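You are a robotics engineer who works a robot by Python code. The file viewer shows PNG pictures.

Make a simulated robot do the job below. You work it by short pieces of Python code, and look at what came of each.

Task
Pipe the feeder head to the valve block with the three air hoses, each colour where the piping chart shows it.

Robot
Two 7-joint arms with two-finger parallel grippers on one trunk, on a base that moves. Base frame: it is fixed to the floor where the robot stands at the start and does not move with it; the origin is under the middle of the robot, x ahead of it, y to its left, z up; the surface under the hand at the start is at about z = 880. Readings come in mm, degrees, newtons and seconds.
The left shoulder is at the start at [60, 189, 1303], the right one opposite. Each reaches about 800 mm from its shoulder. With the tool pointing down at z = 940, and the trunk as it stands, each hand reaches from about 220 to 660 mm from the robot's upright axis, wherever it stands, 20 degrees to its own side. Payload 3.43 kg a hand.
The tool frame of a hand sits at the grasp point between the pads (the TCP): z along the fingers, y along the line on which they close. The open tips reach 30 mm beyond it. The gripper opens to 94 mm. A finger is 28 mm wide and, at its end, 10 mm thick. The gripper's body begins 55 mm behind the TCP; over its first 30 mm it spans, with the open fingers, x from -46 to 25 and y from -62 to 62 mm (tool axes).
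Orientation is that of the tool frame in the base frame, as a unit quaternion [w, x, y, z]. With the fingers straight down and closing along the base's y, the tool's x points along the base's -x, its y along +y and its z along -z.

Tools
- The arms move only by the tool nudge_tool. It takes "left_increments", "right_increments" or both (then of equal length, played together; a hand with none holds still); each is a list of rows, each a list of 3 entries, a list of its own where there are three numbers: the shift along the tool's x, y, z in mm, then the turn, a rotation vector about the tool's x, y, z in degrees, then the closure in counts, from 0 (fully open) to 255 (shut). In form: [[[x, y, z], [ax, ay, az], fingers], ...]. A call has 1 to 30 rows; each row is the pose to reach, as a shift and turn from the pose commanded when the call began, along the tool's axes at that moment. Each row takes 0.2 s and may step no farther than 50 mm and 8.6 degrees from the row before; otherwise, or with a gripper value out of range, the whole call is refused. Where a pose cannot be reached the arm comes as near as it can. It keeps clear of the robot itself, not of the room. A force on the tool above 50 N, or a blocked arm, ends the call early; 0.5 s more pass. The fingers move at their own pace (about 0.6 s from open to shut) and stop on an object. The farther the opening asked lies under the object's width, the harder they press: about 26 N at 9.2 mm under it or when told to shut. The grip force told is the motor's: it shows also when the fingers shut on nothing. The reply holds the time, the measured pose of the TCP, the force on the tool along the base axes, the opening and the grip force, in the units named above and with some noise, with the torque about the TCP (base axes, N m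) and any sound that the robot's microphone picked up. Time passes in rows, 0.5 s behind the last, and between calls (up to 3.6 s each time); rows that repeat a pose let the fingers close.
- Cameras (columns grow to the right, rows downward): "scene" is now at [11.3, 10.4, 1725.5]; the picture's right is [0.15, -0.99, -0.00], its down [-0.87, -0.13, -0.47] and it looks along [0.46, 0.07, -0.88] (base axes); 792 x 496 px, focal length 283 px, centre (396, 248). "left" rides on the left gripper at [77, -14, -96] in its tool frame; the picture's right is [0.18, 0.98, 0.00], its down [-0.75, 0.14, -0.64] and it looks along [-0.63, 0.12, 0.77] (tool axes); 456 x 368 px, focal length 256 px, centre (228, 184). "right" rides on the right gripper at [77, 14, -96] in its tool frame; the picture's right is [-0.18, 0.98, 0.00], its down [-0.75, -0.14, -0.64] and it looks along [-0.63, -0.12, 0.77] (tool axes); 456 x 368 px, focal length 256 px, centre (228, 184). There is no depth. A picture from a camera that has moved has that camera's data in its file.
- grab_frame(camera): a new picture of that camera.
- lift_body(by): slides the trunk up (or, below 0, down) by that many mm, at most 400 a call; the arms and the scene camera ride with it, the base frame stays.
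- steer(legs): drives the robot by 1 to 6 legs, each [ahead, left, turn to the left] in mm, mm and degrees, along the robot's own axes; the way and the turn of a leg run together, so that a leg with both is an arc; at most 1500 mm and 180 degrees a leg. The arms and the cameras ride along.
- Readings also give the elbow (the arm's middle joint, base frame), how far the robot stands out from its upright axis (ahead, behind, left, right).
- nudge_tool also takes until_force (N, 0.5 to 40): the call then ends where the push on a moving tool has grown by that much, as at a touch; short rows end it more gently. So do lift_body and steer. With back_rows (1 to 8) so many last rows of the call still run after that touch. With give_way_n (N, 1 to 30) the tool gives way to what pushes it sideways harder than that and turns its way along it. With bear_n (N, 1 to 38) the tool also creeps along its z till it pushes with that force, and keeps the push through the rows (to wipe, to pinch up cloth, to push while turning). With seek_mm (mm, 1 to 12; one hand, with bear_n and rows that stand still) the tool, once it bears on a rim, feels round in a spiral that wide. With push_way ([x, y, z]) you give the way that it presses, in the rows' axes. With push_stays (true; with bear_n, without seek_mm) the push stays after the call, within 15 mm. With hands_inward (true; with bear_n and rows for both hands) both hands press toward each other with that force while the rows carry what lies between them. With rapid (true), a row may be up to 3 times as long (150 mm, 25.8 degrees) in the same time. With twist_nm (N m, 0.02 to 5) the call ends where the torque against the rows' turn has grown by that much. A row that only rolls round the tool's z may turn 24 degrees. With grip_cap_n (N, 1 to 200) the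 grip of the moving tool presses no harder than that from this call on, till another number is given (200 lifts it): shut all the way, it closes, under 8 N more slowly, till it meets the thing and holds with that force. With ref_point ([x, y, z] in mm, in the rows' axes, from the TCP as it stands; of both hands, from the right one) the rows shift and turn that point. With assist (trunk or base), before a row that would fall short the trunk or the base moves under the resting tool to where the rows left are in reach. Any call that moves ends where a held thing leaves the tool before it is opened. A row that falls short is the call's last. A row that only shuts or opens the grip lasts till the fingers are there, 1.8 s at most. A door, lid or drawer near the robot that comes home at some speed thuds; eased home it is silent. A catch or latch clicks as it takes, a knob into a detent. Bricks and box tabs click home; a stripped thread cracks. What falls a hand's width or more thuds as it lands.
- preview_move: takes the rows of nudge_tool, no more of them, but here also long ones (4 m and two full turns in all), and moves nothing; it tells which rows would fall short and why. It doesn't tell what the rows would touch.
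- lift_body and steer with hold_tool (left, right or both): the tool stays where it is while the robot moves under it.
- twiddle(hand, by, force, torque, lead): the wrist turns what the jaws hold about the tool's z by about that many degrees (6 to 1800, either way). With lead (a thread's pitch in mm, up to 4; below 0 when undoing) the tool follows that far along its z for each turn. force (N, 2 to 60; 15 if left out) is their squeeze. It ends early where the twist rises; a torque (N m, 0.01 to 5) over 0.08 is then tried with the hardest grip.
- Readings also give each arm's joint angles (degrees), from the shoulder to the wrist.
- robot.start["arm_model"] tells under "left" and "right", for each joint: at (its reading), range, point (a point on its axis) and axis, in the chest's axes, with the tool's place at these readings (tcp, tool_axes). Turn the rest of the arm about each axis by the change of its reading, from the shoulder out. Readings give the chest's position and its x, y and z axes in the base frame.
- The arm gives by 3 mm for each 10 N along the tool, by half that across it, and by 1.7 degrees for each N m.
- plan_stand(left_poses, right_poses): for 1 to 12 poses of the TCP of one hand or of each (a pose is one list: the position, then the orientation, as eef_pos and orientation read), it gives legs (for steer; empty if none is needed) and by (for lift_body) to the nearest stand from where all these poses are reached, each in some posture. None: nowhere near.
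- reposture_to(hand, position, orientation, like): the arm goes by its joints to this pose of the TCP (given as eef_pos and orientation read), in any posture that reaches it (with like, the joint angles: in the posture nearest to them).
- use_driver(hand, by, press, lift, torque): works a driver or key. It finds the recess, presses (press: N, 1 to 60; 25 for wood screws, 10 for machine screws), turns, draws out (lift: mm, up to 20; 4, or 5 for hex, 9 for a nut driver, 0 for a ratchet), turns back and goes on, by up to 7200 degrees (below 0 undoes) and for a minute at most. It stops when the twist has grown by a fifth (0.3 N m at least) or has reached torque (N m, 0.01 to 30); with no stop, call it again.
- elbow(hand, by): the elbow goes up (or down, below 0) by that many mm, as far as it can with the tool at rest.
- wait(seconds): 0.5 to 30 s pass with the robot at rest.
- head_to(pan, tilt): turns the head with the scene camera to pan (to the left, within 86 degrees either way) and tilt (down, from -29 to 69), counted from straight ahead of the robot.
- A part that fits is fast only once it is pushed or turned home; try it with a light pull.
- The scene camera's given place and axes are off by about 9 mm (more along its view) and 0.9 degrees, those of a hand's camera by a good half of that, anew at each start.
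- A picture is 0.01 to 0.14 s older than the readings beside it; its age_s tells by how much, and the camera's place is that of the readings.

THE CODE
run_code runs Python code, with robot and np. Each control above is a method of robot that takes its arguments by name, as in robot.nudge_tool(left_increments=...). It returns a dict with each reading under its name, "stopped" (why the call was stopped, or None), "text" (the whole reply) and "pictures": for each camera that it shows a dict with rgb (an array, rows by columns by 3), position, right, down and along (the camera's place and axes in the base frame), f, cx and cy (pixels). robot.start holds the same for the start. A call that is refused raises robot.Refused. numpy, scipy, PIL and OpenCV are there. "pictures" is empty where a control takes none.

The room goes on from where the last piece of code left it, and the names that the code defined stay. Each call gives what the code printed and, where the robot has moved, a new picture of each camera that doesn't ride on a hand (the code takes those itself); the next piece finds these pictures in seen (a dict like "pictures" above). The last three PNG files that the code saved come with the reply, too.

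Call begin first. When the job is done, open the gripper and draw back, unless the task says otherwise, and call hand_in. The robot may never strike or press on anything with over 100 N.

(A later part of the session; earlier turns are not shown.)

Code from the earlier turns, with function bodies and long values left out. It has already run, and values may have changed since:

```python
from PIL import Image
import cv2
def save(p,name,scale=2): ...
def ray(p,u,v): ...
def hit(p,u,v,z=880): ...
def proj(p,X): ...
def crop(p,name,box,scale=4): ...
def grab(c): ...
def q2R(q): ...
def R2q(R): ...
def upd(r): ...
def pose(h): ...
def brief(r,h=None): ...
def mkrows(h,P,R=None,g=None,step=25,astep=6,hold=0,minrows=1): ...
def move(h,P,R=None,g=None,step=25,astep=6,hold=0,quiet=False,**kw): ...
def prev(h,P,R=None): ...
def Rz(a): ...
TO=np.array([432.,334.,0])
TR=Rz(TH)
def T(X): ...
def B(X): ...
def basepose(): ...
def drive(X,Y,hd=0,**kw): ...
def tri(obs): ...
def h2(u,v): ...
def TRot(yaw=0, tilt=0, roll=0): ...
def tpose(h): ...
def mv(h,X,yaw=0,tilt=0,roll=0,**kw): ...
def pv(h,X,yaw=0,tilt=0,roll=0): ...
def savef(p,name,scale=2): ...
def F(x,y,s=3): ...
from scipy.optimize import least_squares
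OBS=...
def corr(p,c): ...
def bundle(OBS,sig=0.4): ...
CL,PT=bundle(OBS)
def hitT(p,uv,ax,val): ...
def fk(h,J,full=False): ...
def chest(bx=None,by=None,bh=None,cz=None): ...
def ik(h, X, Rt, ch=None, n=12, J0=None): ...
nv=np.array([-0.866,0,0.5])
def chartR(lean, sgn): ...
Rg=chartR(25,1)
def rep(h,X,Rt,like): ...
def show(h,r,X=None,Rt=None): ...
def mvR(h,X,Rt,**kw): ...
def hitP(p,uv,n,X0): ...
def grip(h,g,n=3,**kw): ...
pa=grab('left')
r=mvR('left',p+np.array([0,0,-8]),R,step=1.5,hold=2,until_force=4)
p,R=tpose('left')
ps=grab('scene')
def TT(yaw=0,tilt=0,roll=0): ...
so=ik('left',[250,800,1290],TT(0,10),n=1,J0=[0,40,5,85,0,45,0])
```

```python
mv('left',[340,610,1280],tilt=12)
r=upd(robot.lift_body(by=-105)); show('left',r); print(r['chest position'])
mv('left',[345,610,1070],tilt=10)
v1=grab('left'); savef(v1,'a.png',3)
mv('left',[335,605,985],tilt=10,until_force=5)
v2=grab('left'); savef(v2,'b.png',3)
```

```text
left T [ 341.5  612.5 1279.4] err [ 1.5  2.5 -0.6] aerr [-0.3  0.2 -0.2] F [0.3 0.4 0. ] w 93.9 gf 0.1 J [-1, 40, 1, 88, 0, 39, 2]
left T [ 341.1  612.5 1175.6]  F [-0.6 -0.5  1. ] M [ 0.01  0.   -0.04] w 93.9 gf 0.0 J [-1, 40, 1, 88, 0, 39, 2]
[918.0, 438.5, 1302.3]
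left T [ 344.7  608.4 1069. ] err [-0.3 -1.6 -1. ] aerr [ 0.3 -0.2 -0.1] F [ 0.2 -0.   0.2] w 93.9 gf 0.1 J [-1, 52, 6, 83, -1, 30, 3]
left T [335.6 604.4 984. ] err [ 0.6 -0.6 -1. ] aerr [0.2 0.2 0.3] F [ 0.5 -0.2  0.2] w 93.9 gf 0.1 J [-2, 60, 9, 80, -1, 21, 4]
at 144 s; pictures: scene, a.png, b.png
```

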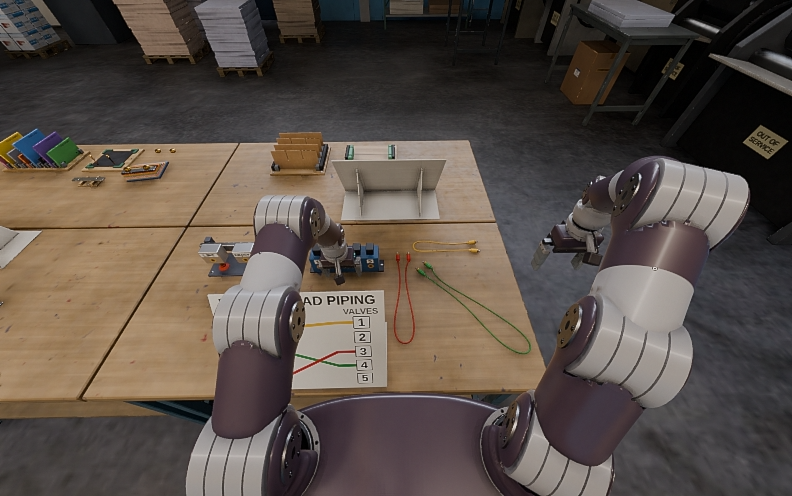

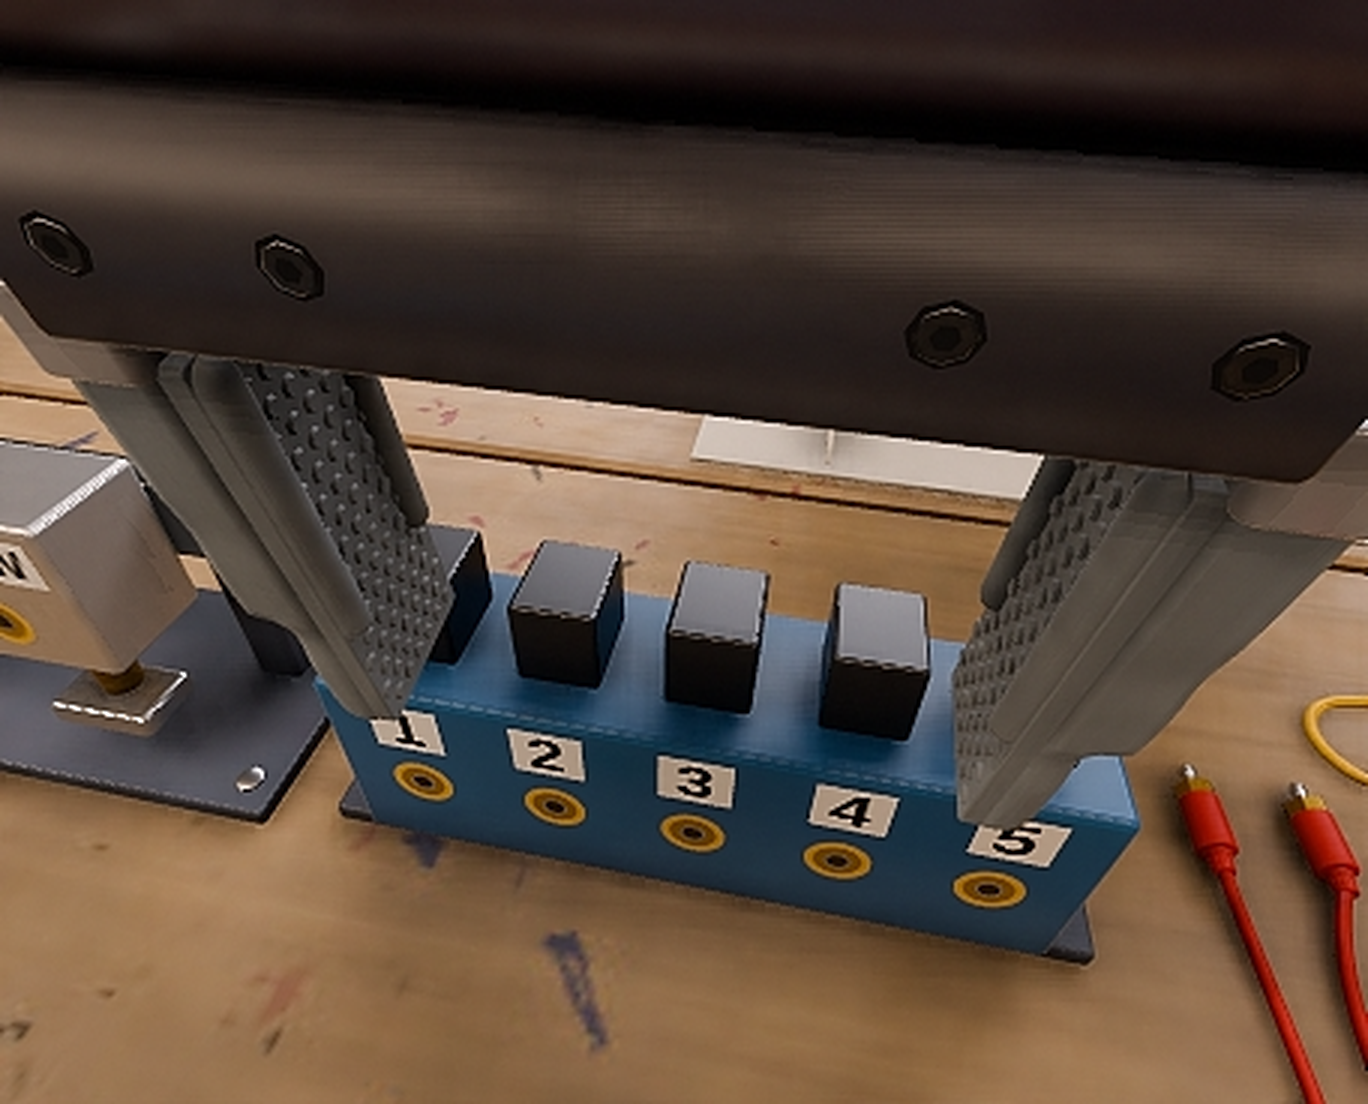

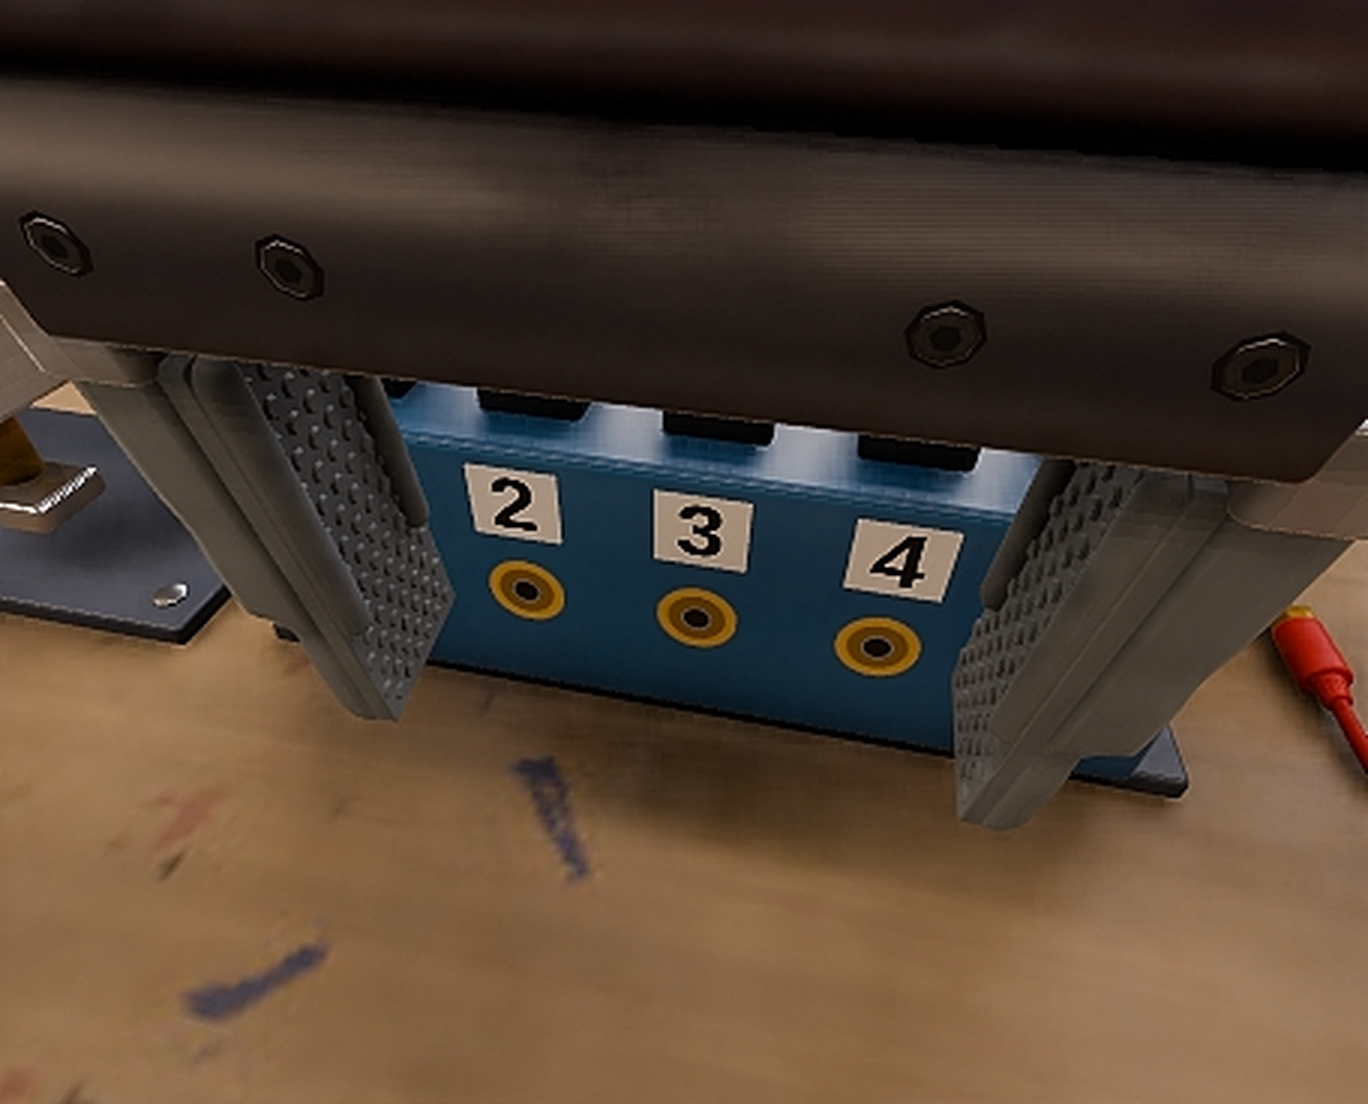

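```python
def rectify(q,C,a1,a2,half=(20,20),res=0.25):
    # image of plane through C (table frame), columns along a1, rows along a2
    s=np.arange(-half[0],half[0]+1e-6,res); t=np.arange(-half[1],half[1]+1e-6,res)
    SS,TT_=np.meshgrid(s,t); X=np.array(C,float)+SS[...,None]*np.array(a1)+TT_[...,None]*np.array(a2)
    Xb=X@TR.T+TO; d=Xb-q['position']; z=d@q['along']
    u=q['cx']+q['f']*(d@q['right'])/z-0.5; v=q['cy']+q['f']*(d@q['down'])/z-0.5
    return cv2.remap(q['rgb'],u.astype(np.float32),v.astype(np.float32),cv2.INTER_CUBIC,borderValue=0),s,t
from scipy import ndimage as ndi
def ring(p,C,cal,dbg=None):
    q=corr(p,cal)
    im,s,t=rectify(q,C,(0,-1,0),(0,0,-1),(20,20))
    f=im.astype(float)+4; y=(f[...,0]-f[...,2])/(f[...,0]+f[...,2])
    m=(y>0.36)&(f[...,1]>0.5*f[...,0])
    lab,n=ndi.label(ndi.binary_fill_holes(ndi.binary_opening(m,iterations=2)))
    if n==0: return None
    best=None
    for k in range(1,n+1):
        mm=lab==k; A=mm.sum()*0.0625
        if A<200 or A>480: continue
        if mm[0].any() or mm[-1].any() or mm[:,0].any() or mm[:,-1].any(): continue
        ii,jj=np.nonzero(mm); ev=np.sqrt(np.linalg.eigvalsh(np.cov(np.stack([s[jj],t[ii]]))))*2
        if ev[0]/ev[1]<0.82: continue
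        best=(s[jj].mean(),t[ii].mean(),ev)
    if best is None: return None
    X=np.array(C,float)+np.array([0,-best[0],-best[1]])
    return proj(q,B(X)),best
VIEWS=[v1,v2]
for X,yaw,tilt,roll in [([330,640,1020],-35,10,0),([330,570,1020],35,10,0),([350,610,1050],0,-6,0),([355,610,1010],0,24,0),([335,640,1030],0,10,22),([335,580,1030],0,10,-22),([330,660,1080],-55,15,0),([345,610,1070],0,10,0)]:
    r=mv('left',X,yaw,tilt,roll)
    if r['stopped']: break
    VIEWS.append(grab('left'))
VP={k+1:np.array([392-0.7*k,700.5-45*k,930.5]) for k in range(5)}
for i,p in enumerate(VIEWS):
    print(i,[ (k,np.round(o[1][:2],1).tolist(),o[1][2].round(1).tolist()) for k in VP for o in [ring(p,VP[k],CL)] if o])
im=np.vstack([np.hstack([p['rgb'][::-1,::-1] for p in VIEWS[2:6]]),np.hstack([p['rgb'][::-1,::-1] for p in VIEWS[6:10]])]); Image.fromarray(im).save('a.png')
```

```text
left T [ 329.4  641.6 1020. ] err [-0.6  1.6  0. ] aerr [-0.3 -0.2 -0.3] F [-0.4  0.5  0.3] w 93.9 gf 0.0 J [5, 55, 10, 81, 15, 27, -53]
left T [ 331.7  570.1 1020.1] err [1.7 0.1 0.1] aerr [-0.1  0.4 -0.1] F [-1.1 -0.4 -0.9] w 93.9 gf 0.0 J [-8, 56, 10, 78, -14, 29, 56]
left T [ 345.9  609.2 1050.3] err [-4.1 -0.8  0.3] aerr [ 0.2 -1.2  0.2] F [ 0.1 -0.2 -0.7] w 93.9 gf 0.1 J [-1, 64, 1, 65, 0, 54, 2]
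left T [ 357.6  610.9 1010.8] err [2.6 0.9 0.8] aerr [-0.2  0.8 -0.2] F [ 0.1 -1.   0.2] w 93.9 gf 0.0 J [-1, 53, 15, 84, -8, 4, 10]
left T [ 334.8  639.6 1029.3] err [-0.2 -0.4 -0.7] aerr [0.2 0.1 0.3] F [ 0.8 -0.8 -0.4] w 93.9 gf 0.1 J [-7, 51, 22, 72, -42, 36, 41]
left T [ 335.9  581.6 1030.7] err [0.9 1.6 0.7] aerr [ 0.  -0.2 -0.4] F [-0.9 -0.2  0.6] w 93.9 gf 0.0 J [4, 50, 23, 73, 44, 33, -39]
left T [ 329.7  659.4 1081.1] err [-0.3 -0.6  1.1] aerr [-0.3  0.   0.1] F [ 0.3 -0.2 -0.3] w 93.9 gf 0.1 J [10, 42, 24, 73, 23, 38, -82]
left T [ 344.6  608.8 1068.7] err [-0.4 -1.2 -1.3] aerr [0.2 0.2 0.2] F [ 0.5 -0.3  0.6] w 93.9 gf 0.1 J [-1, 45, 20, 74, -1, 31, 4]
0 [(1, [-0.3, 2.4], [9.1, 9.9]), (2, [0.2, 2.4], [9.4, 10.1]), (3, [0.5, 2.0], [9.9, 10.2]), (4, [0.7, 1.8], [9.9, 10.5]), (5, [0.9, 1.8], [9.9, 10.8])]
1 [(2, [0.7, 0.4], [9.8, 10.1]), (3, [0.6, 0.1], [10.0, 10.2]), (4, [0.3, -0.1], [9.9, 10.3])]
2 [(1, [1.1, -1.5], [9.8, 9.8]), (2, [0.7, -1.5], [9.8, 9.9]), (3, [0.2, -1.5], [9.9, 10.1]), (4, [-0.2, -1.6], [9.8, 10.0]), (5, [-0.7, -1.5], [9.8, 9.9])]
3 [(1, [-0.3, 5.0], [8.5, 9.7]), (2, [1.0, 3.8], [9.1, 10.0]), (3, [1.8, 2.8], [9.7, 10.0]), (4, [2.2, 1.8], [10.0, 10.3]), (5, [2.2, 0.7], [10.0, 10.3])]
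4 [(2, [2.2, -2.7], [8.7, 9.7]), (3, [1.2, -3.2], [9.4, 9.8]), (4, [0.1, -3.4], [9.5, 9.7])]
5 [(1, [0.9, 2.1], [9.7, 10.0]), (2, [1.2, 1.7], [10.0, 10.1]), (3, [1.1, 1.3], [10.2, 10.3]), (4, [0.9, 1.0], [10.1, 10.3]), (5, [0.6, 0.6], [10.2, 10.3])]
6 [(1, [1.2, 0.3], [9.6, 10.0]), (2, [1.1, 0.3], [9.9, 10.2])]
7 [(3, [-0.4, -0.5], [10.0, 10.3]), (4, [-0.6, -0.7], [9.9, 10.6]), (5, [-0.9, -1.0], [10.0, 10.5])]
8 [(1, [2.0, 0.4], [9.5, 9.9]), (2, [1.8, 0.0], [9.1, 9.9]), (3, [1.7, -0.2], [8.8, 9.9]), (4, [1.4, -0.4], [8.6, 9.6]), (5, [0.9, -0.7], [8.4, 9.5])]
9 [(1, [-1.5, 1.4], [9.2, 9.8]), (2, [-1.4, 0.8], [9.6, 9.9]), (3, [-1.4, 0.1], [9.9, 10.1]), (4, [-1.7, -0.6], [9.9, 10.2]), (5, [-2.2, -1.0], [9.9, 10.5])]
at 161 s; pictures: scene, a.png
```

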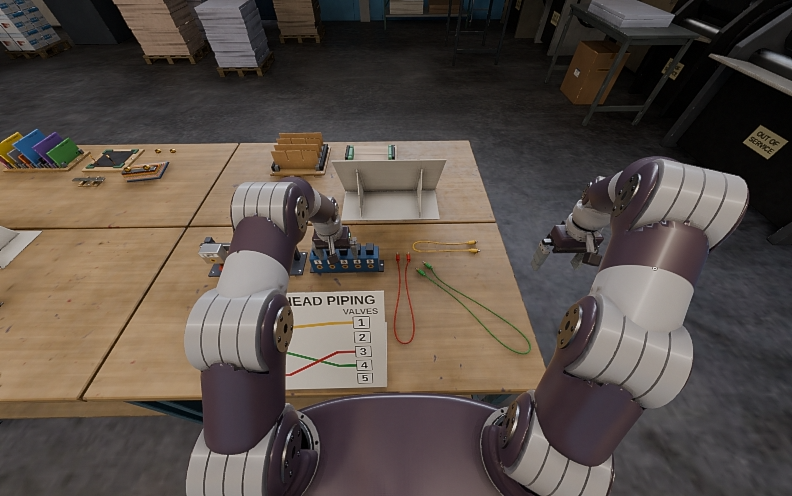

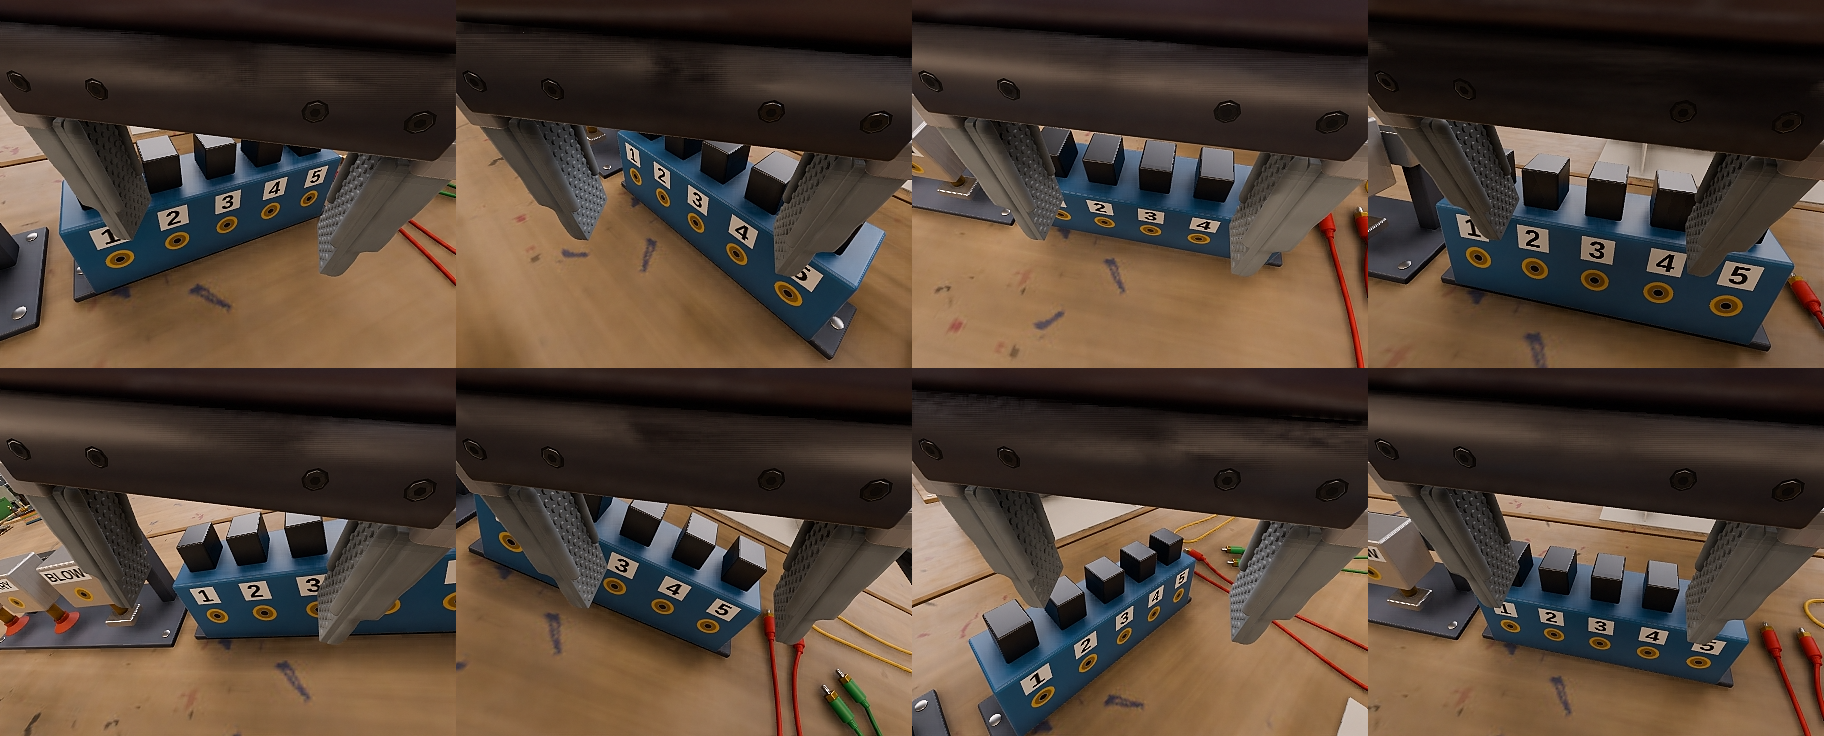

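```python
OBS2={k:list(v) for k,v in OBS.items()}
for k in VP:
    OBS2.setdefault('V%d'%k,[])
    for p in VIEWS:
        o=ring(p,VP[k],CL)
        if o: OBS2['V%d'%k].append((p,tuple(o[0])))
OBS2['BLOW'].append((v1,F(3,624)))
OBS2['sFR']+= [(v1,F(251,778)),(v2,F(170,595))]
def bundle(OBS,sig=0.3,sp=1.0,sa=0.15):
    names=list(OBS); pics=[]
    for n in names:
        for p,_ in OBS[n]:
            if not any(p is q for q in pics): pics.append(p)
    idx=lambda p:[i for i,q in enumerate(pics) if q is p][0]
    ob=[(k,idx(p),np.array(uv)) for k,n in enumerate(names) for p,uv in OBS[n]]
    X0=np.array([tri(OBS[n])[0] for n in names])
    def res(x):
        c=x[:6]; X=x[6:6+X0.size].reshape(-1,3); e=x[6+X0.size:].reshape(-1,6)
        cs=[corr(p,c+e[i]) for i,p in enumerate(pics)]
        out=[(proj(cs[i],X[k])-uv)/sig for k,i,uv in ob]
        return np.concatenate(out+[c[:3]/5,c[3:]/0.5,(e[:,:3]/sp).ravel(),(e[:,3:]/sa).ravel()])
    x0=np.concatenate([np.zeros(6),X0.ravel(),np.zeros(6*len(pics))])
    s=least_squares(res,x0,loss='soft_l1')
    cov=np.linalg.inv(s.jac.T@s.jac); sd=np.sqrt(np.diag(cov))
    e=s.x[6+X0.size:].reshape(-1,6)
    print('cal',s.x[:6].round(2),'sd',sd[:6].round(2),'rms px',(np.sqrt(np.mean(s.fun[:2*len(ob)]**2))*sig).round(2),'frame rms',np.sqrt((e**2).mean(0)).round(2))
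    X=s.x[6:6+X0.size].reshape(-1,3)
    for k,n in enumerate(names): print(n,T(X[k]).round(1),sd[6+3*k:9+3*k].round(1))
    return s.x[:6],{n:T(X[k]) for k,n in enumerate(names)}
CL,PT=bundle(OBS2)
p,R=pose('left'); q=corr(VIEWS[-1],CL); print(R.T@(q['position']-p))
ps=seen['scene']
for uv in [(397,256),(408,256),(418,267),(423,263),(476,242),(478,250)]: print(T(hit(ps,*uv,892)).round())
```

```text
cal [-1.35  6.31  8.9   0.06  0.04  0.22] sd [1.12 1.72 1.49 0.14 0.15 0.15] rms px 0.14 frame rms [0.51 0.54 0.43 0.08 0.14 0.12]
LIFT [ 396.7 1048.6  974.2] [1.2 1.1 2.2]
CARRY [395.2 938.8 974.4] [1.1 0.9 2.1]
BLOW [393.5 828.9 975.1] [1.1 0.9 2. ]
V1 [392.  699.  927.7] [1.  0.9 2. ]
V2 [391.5 653.9 927.7] [1. 1. 2.]
sFL [ 406.6 1096.6  890.6] [1.2 1.2 2.3]
sFR [401.7 780.8 892. ] [1.1 0.9 2. ]
sBL [ 487.1 1095.8  890.3] [1.4 2.  2.7]
chRL [326.2 883.3 884.1] [1.4 1.  2.4]
chTL [ 285.7  885.  1147.1] [1.1 1.  2. ]
b1 [ 354.2 1103.2  882.1] [1.2 1.2 2.3]
b2 [ 334.5 1124.3  881.7] [1.2 1.2 2.3]
r1 [307.3 986.1 882.9] [1.3 1.  2.3]
k1 [ 262.3 1041.1  881.3] [1.3 1.1 2.4]
V3 [390.9 608.9 927.8] [1. 1. 2.]
V4 [390.3 563.9 927.9] [1.  1.1 2.1]
V5 [389.6 518.9 928. ] [1.1 1.2 2.2]
[ 66.21820192 -12.09643062 -93.55852358]
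[468. 425. 892.]
[467. 383. 892.]
[415. 348. 892.]
[433. 328. 892.]
[533. 109. 892.]
[492. 109. 892.]
at 161 s; pictures: none, as the robot has not moved
```

```python
mv('left',[330,680,1260],tilt=10)
print(tpose('right')[0])
mv('right',[-130,-90,1120],yaw=80,tilt=-5)
pr2=grab('right'); savef(pr2,'a.png',3)
mv('right',[-130,-90,1000],yaw=70,tilt=0)
pr3=grab('right'); savef(pr3,'b.png',3)
```

```text
left T [ 331.3  680.9 1261.5] err [1.3 0.9 1.5] aerr [0.  0.2 0.2] F [0.3 0.4 0.1] w 93.9 gf 0.0 J [8, 29, 10, 75, 1, 56, -7]
[ 219.8696431    24.56990114 1167.3       ]
right T [-129.7  -90.8 1119. ] err [ 0.3 -0.8 -1. ] aerr [ 0.1 -0.2 -0.2] F [0.4 0.7 0.9] w 94.3 gf 0.0 J [81, 18, 22, 114, -4, 21, -158]
right T [-130.4  -90.5  999. ] err [-0.4 -0.5 -1. ] aerr [0.  0.2 0.1] F [-0.5 -1.2 -0.2] w 94.3 gf 0.1 J [82, 38, 28, 103, -1, 11, -152]
at 168 s; pictures: scene, a.png, b.png
```

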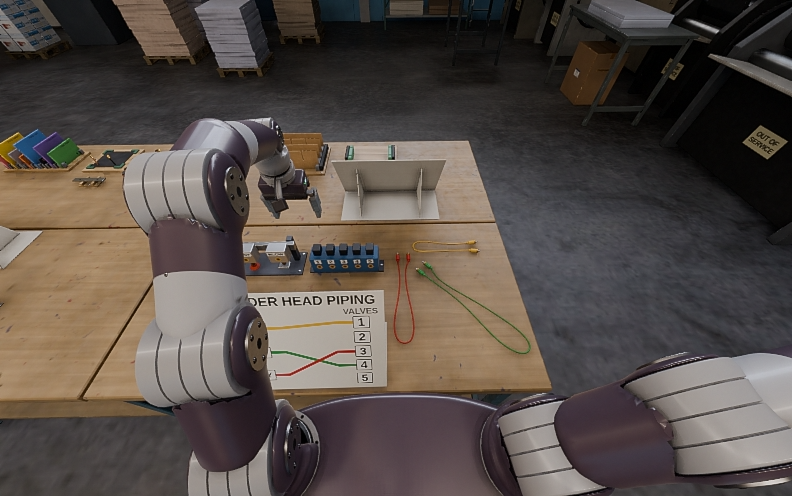

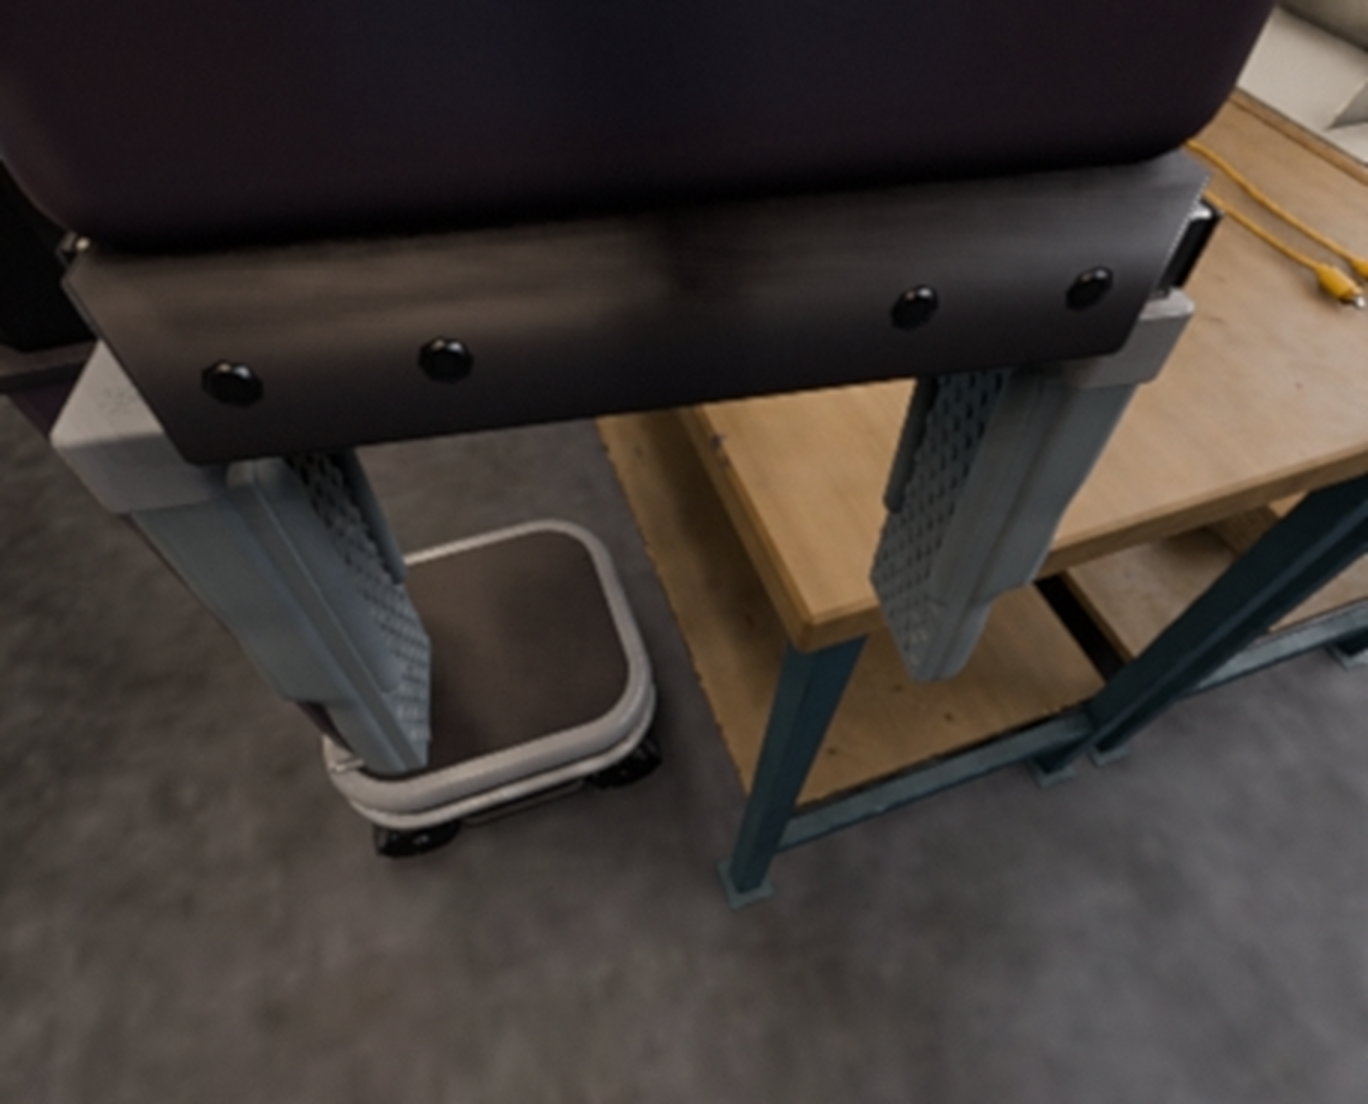

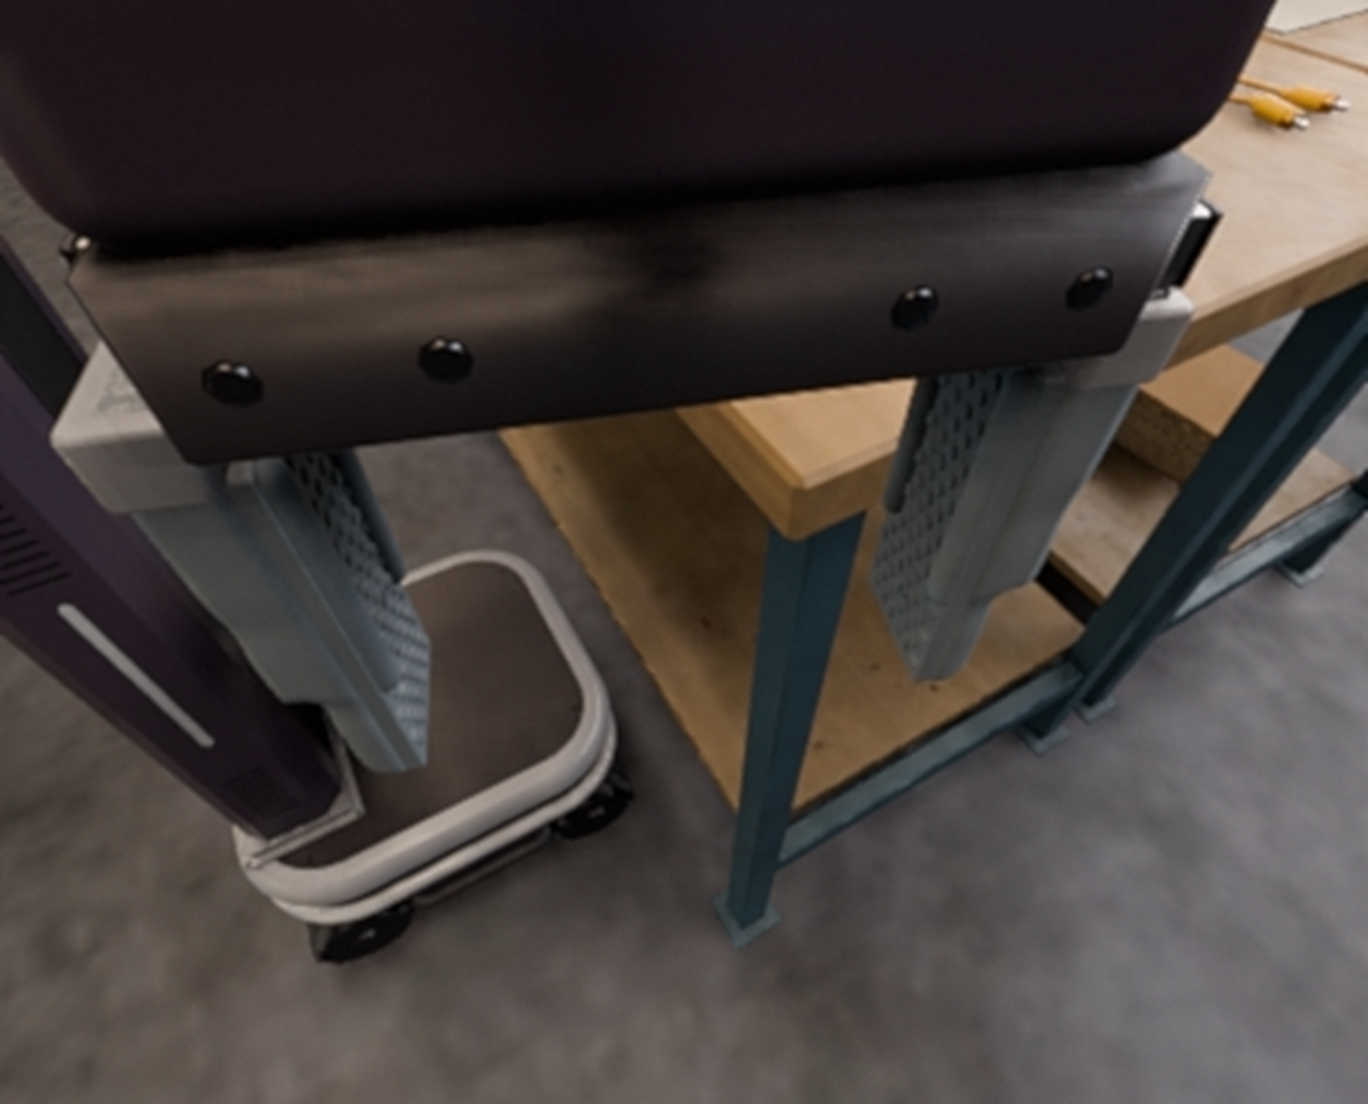

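```python
for z in (180,215,250):
    print(z,[hitT(pr3,F(*uv),2,z).round().tolist() for uv in [(735,805),(620,625),(500,435)]],'base',[hitT(pr3,F(*uv),2,z).round().tolist() for uv in [(610,700),(545,580)]])
print('foot',[hitT(pr3,F(*uv),2,0).round().tolist() for uv in [(735,945),(713,903),(778,918)]])
print('corner',hitT(pr3,F(803,478),2,882).round(),hitT(pr2,F(812,615),2,882).round())
X,e=tri([(pr2,F(949,717)),(pr3,F(874,666))]); print('shelf spot',T(X).round(),e)
print(basepose())
mv('right',[-100,-60,1170],yaw=40)
mv('right',[230,150,1170],yaw=0,tilt=10)
```

```text
180 [[63.0, 125.0, 180.0], [64.0, 431.0, 180.0], [68.0, 901.0, 180.0]] base [[-3.0, 330.0, 180.0], [5.0, 561.0, 180.0]]
215 [[54.0, 114.0, 215.0], [55.0, 408.0, 215.0], [59.0, 860.0, 215.0]] base [[-9.0, 311.0, 215.0], [-2.0, 533.0, 215.0]]
250 [[46.0, 103.0, 250.0], [46.0, 386.0, 250.0], [49.0, 820.0, 250.0]] base [[-16.0, 293.0, 250.0], [-9.0, 506.0, 250.0]]
foot [[8.0, 24.0, 0.0], [11.0, 82.0, 0.0], [75.0, 23.0, 0.0]]
corner [-22.   6. 882.] [-18.   6. 882.]
shelf spot [ 61. -24. 736.] [[15.2, -3.1], [-17.0, 7.0]]
(np.float64(-229.76089783348675), np.float64(442.8872766593663), -1.0999999999999943)
right T [-100.7  -57.7 1171.4] err [-0.7  2.3  1.4] aerr [-0.2 -0.2  0.1] F [0.7 0.1 0.5] w 94.3 gf 0.0 J [76, 10, 18, 117, 0, 34, -117]
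right T [ 230.2  148.7 1170.1] err [ 0.2 -1.3  0.1] aerr [0.1 0.2 0.5] F [-0.4 -0.   0.5] w 94.3 gf 0.0 J [15, 22, 15, 103, 6, 30, -21]
at 175 s; pictures: scene
```

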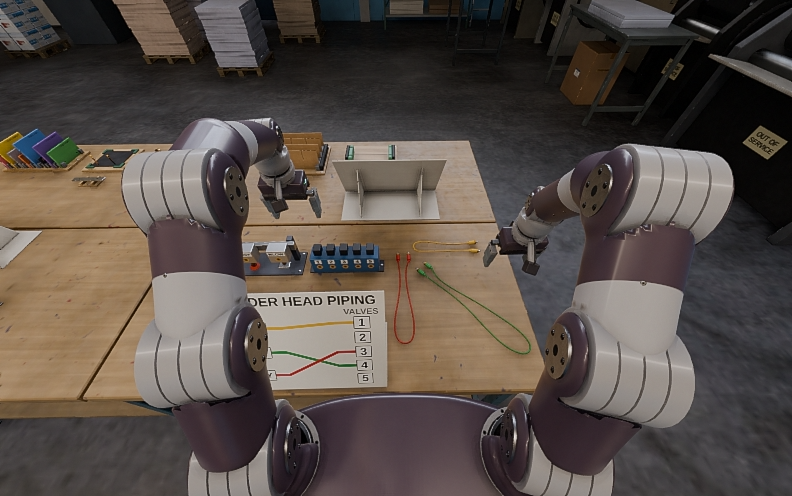

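```python
drive(-205,350)
r=upd(robot.lift_body(by=-30)); print(r['chest position'])
mv('left',[400,480,1150],tilt=10)
mv('left',[435,420,1020],tilt=10)
a1=grab('left'); savef(a1,'a.png',3)
def gw(w): return int(round(255*(1-w/94.)))
mv('left',[440,410,965],tilt=10,g=gw(70))
a2=grab('left'); savef(a2,'b.png',3)
```

```text
base [-205.3  349.6    0. ] None [594.0, 265.0, 311.0, 349.0]
[822.1, 439.1, 1274.0]
left T [ 400.6  478.8 1150.1] err [ 0.6 -1.2  0.1] aerr [ 0.1 -0.2  0.1] F [0.1 0.7 0.4] w 93.9 gf 0.1 J [-6, 43, 11, 64, -2, 51, 7]
left T [ 433.9  418.8 1021.4] err [-1.1 -1.2  1.4] aerr [-0.1  0.3  0.1] F [-0.  -0.7  1.1] w 93.9 gf 0.2 J [-12, 68, 8, 46, -2, 48, 14]
left T [442.9 411.5 963.8] err [ 2.9  1.5 -1.2] aerr [-0.1 -0.2  0.1] F [-0.8 -0.   0. ] w 69.7 gf 0.0 J [-13, 80, 5, 36, -3, 48, 14]
at 184 s; pictures: scene, a.png, b.png
```

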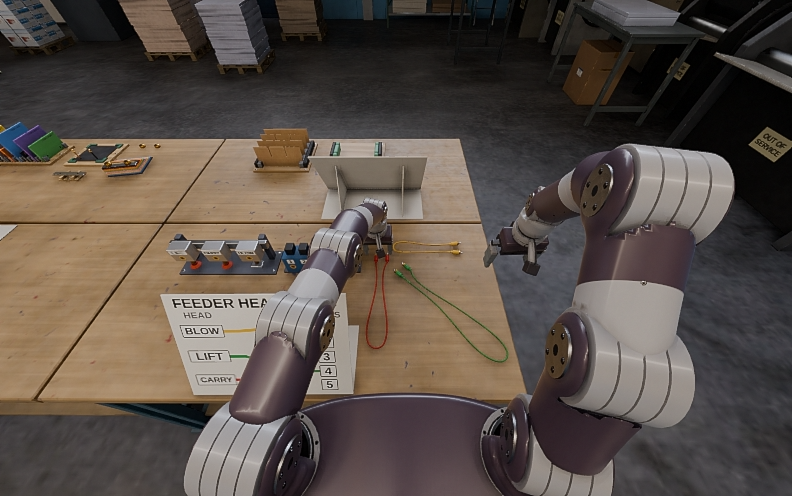

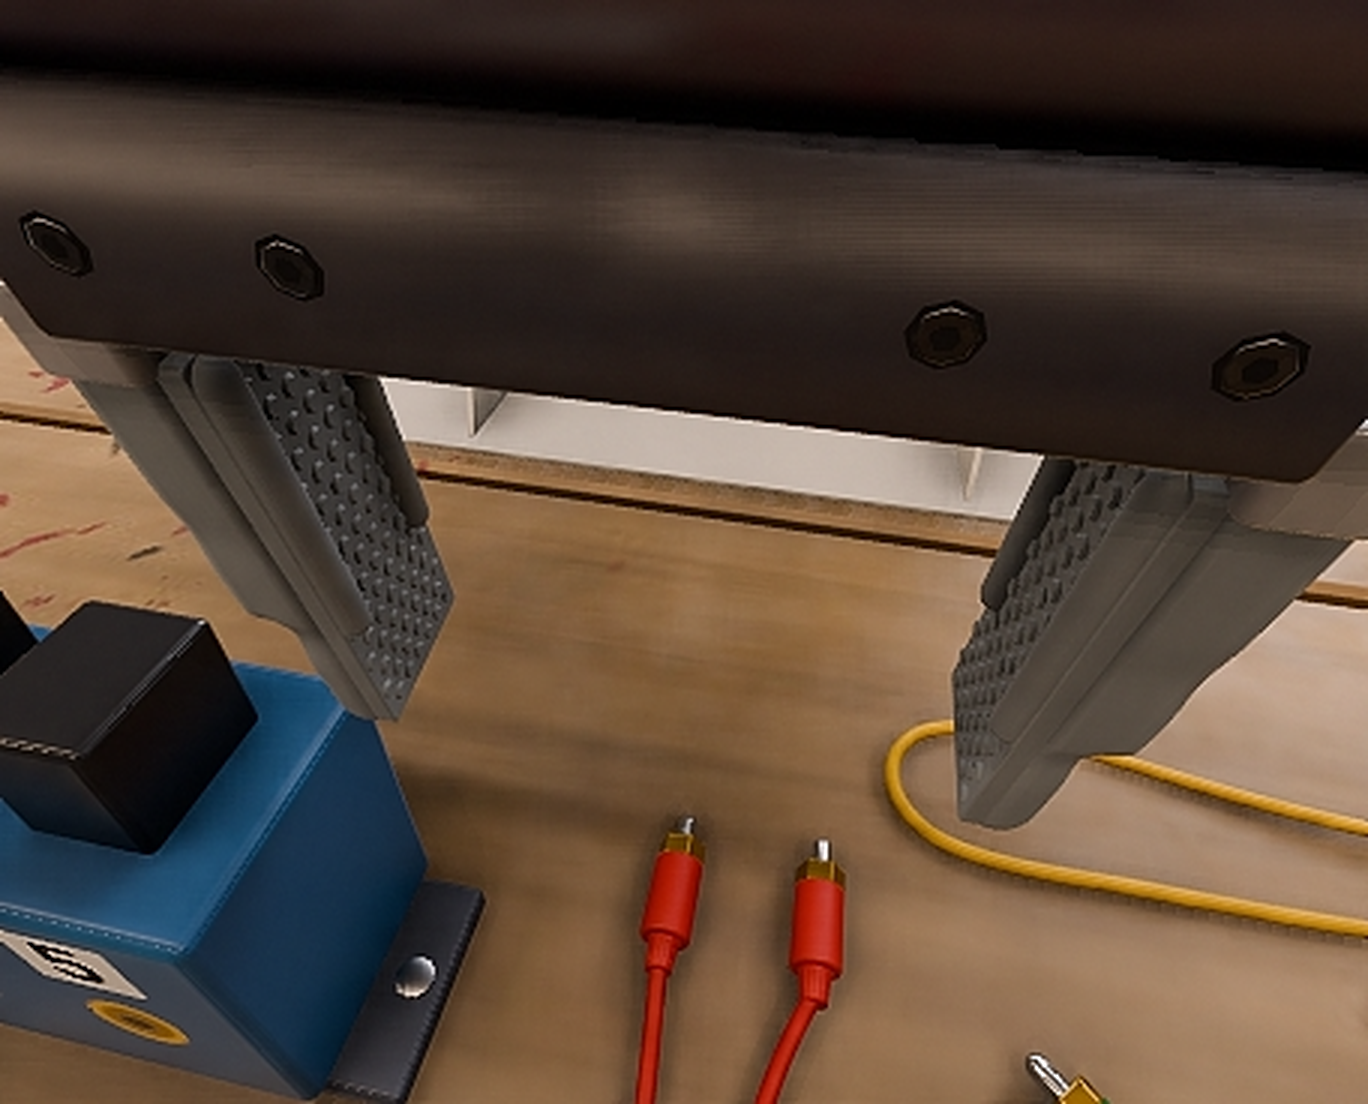

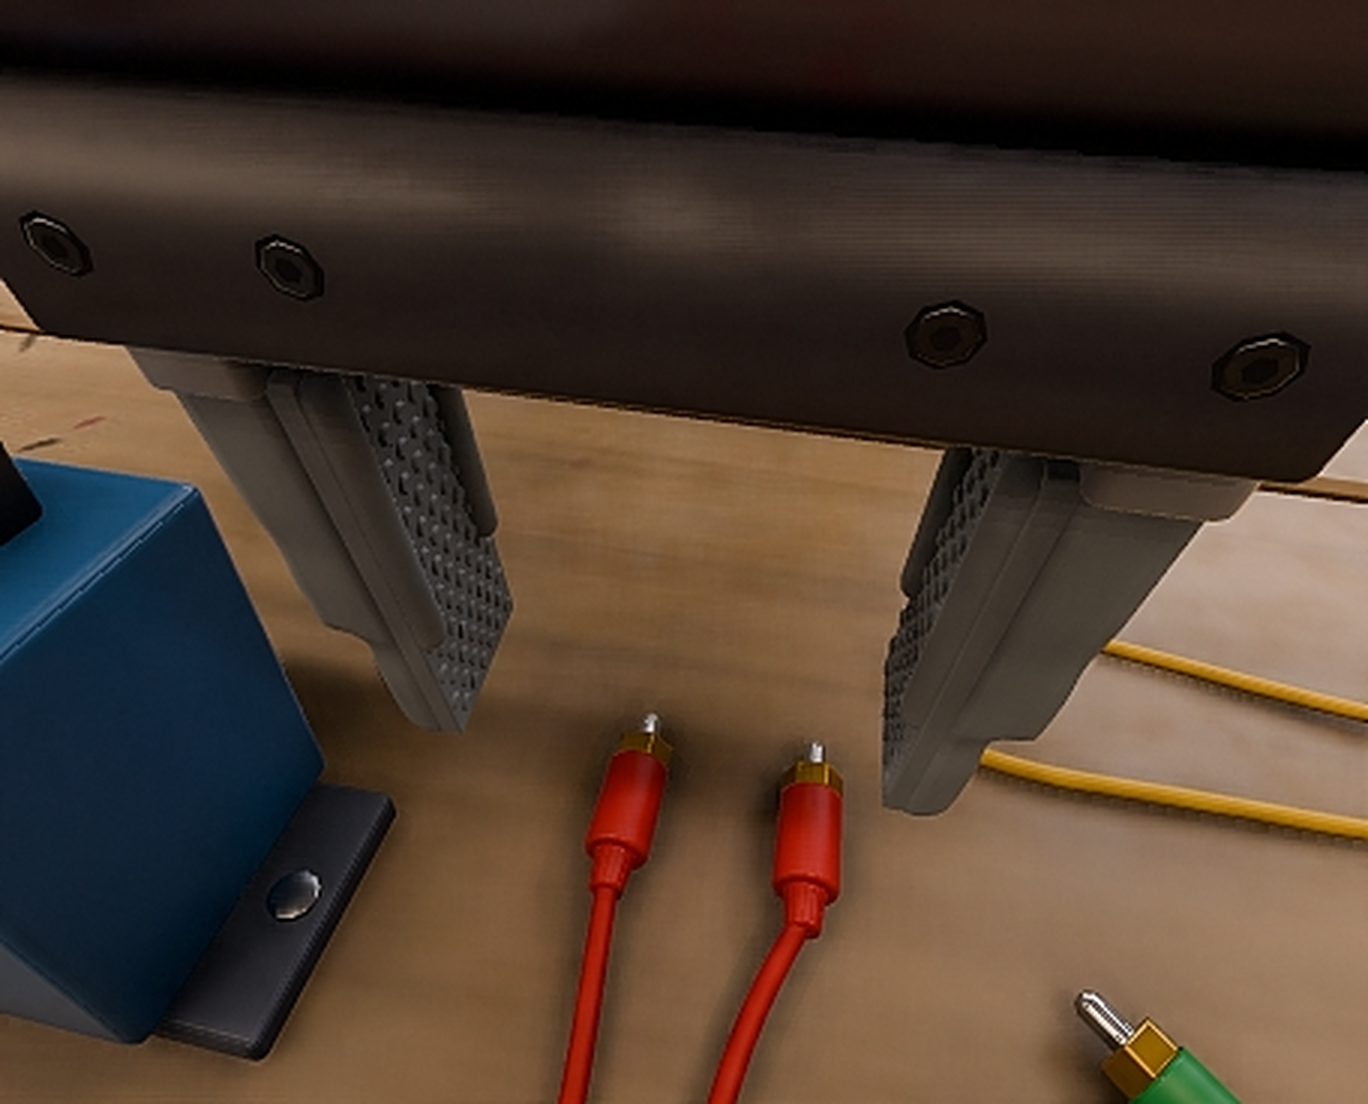

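```python
from PIL import ImageDraw
def topview(p,C,cal=None,half=(45,45),res=0.1,yaw=0,name=None):
    q=corr(p,CL if cal is None else cal)
    a1=Rz(yaw)@np.array([0,-1,0]); a2=Rz(yaw)@np.array([-1,0,0])
    im,s,t=rectify(q,C,a1,a2,half,res)
    I=Image.fromarray(im); d=ImageDraw.Draw(I)
    for v in range(-int(half[0]//10)*10,int(half[0])+1,10):
        x=(v+half[0])/res; d.line([(x,0),(x,I.height)],fill=(255,255,255) if v==0 else (90,200,255),width=1); d.text((x+2,2),str(int(round(C[1]-v))) if yaw==0 else str(-v),fill=(255,255,0))
    for v in range(-int(half[1]//10)*10,int(half[1])+1,10):
        y=(v+half[1])/res; d.line([(0,y),(I.width,y)],fill=(255,255,255) if v==0 else (90,200,255),width=1); d.text((2,y+2),str(int(round(C[0]-v))) if yaw==0 else str(-v),fill=(255,255,0))
    if name: I.save(name)
    return I
def side(*ims,name='a.png'):
    W=sum(i.width for i in ims); Hh=max(i.height for i in ims); O=Image.new('RGB',(W,Hh)); x=0
    for i in ims: O.paste(i,(x,0)); x+=i.width
    O.save(name)
side(topview(a1,[440,400,889.5]),topview(a2,[440,400,889.5]))
for n,o in dict(tip1=[(a1,F(688,817)),(a2,F(653,713)),(v1,F(1187,765))],tip2=[(a1,F(822,840)),(a2,F(816,741)),(v1,F(1296,784))],gtip=[(a1,F(1029,1055)),(a2,F(1080,992))]).items():
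    X,e=tri([(corr(p,CL),uv) for p,uv in o]); print(n,T(X).round(1),e)
```

```text
tip1 [477.8 420.9 890.6] [[0.4, 0.7], [-0.2, -1.2], [-0.2, 0.2]]
tip2 [477.8 380.4 890.3] [[0.4, -0.0], [-0.4, -1.3], [0.1, 0.8]]
gtip [432.6 326.9 887.3] [[0.7, 0.6], [-0.9, -0.8]]
at 184 s; pictures: a.png
```

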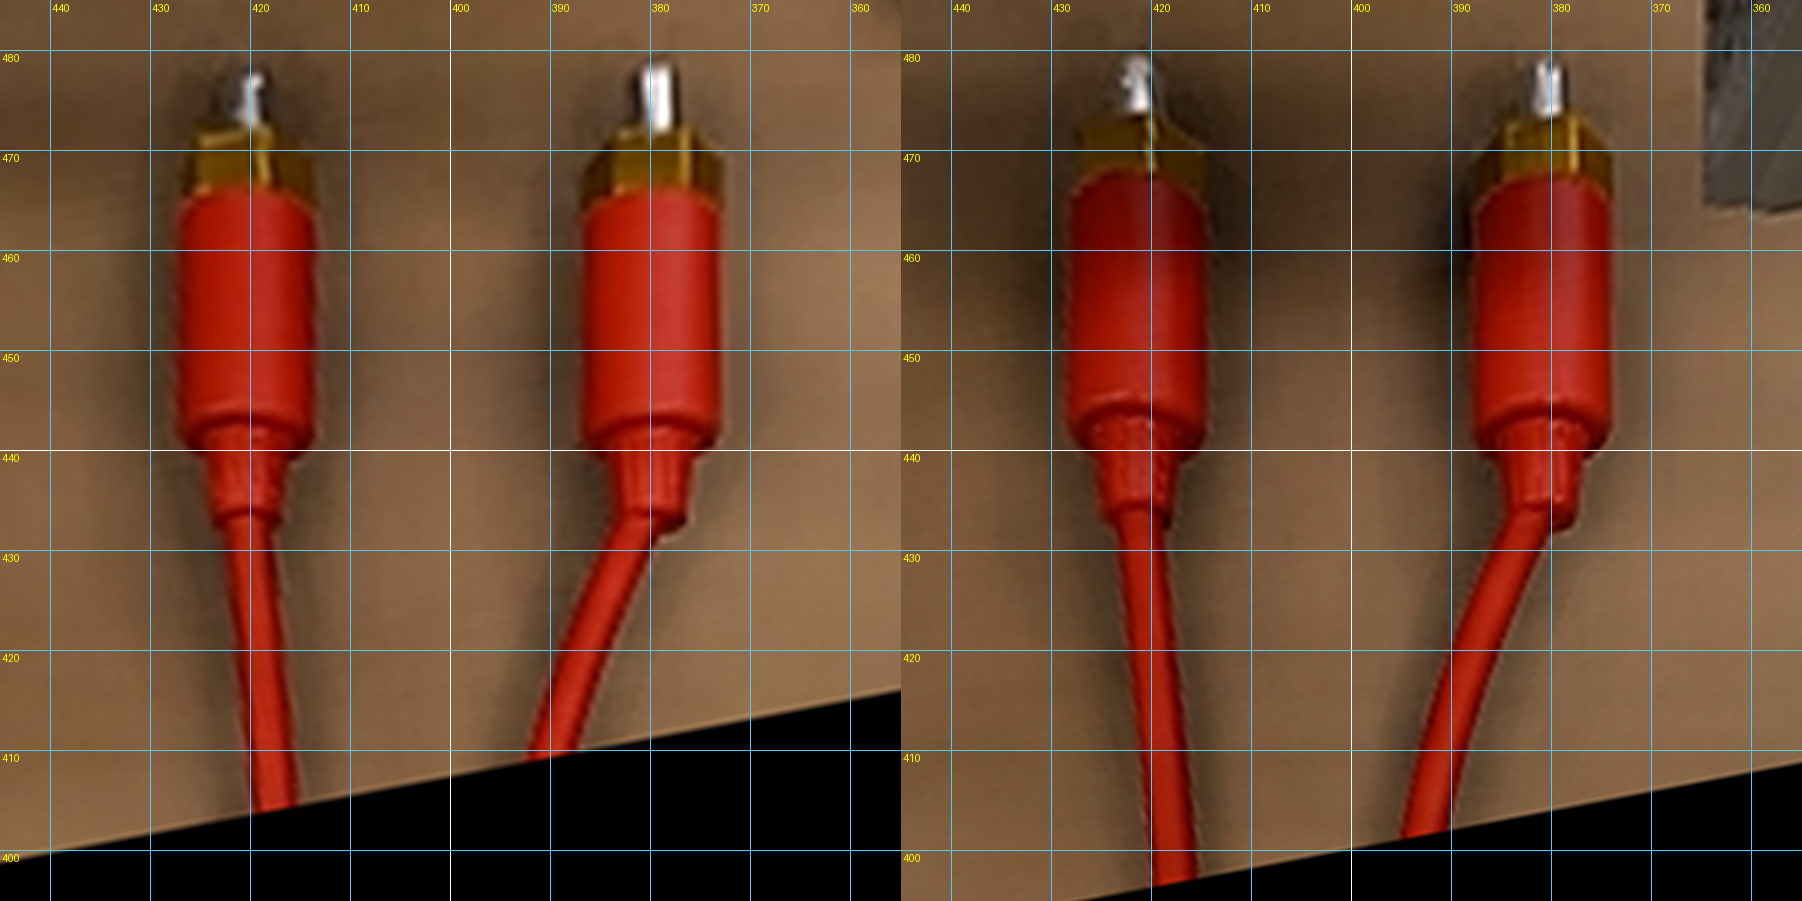

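```python
def tcp_for(Pp,yaw,tilt,zt=24.,xt=0.):
    Rt=TT(yaw,tilt); return np.array(Pp,float)-Rt@np.array([xt,0,zt])
for Y in (421,380):
 for tilt in (6,10,14):
  for cz in (1274,1240,1200):
    X=tcp_for([450,Y,889],0,tilt)
    print(Y,tilt,cz,[s.round().astype(int).tolist() for s in ik('left',X,TT(0,tilt),chest(cz=cz),n=1)])
```

```text
421 6 1274 []
421 6 1240 []
421 6 1200 []
421 10 1274 [[-12, 98, -7, 27, -3, 52, 13]]
421 10 1240 [[-12, 88, -3, 36, -3, 49, 14]]
421 10 1200 [[-12, 80, -1, 42, -3, 50, 14]]
421 14 1274 [[-12, 88, 0, 39, -5, 39, 16]]
421 14 1240 [[-12, 81, 2, 44, -5, 39, 16]]
421 14 1200 [[-12, 75, 3, 49, -5, 40, 15]]
380 6 1274 []
380 6 1240 []
380 6 1200 []
380 10 1274 []
380 10 1240 [[-16, 98, -12, 30, -3, 55, 18]]
380 10 1200 [[-16, 86, -5, 35, -3, 55, 18]]
380 14 1274 [[-16, 95, -4, 32, -6, 45, 20]]
380 14 1240 [[-16, 86, -1, 39, -6, 43, 20]]
380 14 1200 [[-16, 78, 1, 44, -6, 44, 20]]
at 184 s; pictures: none, as the robot has not moved
```

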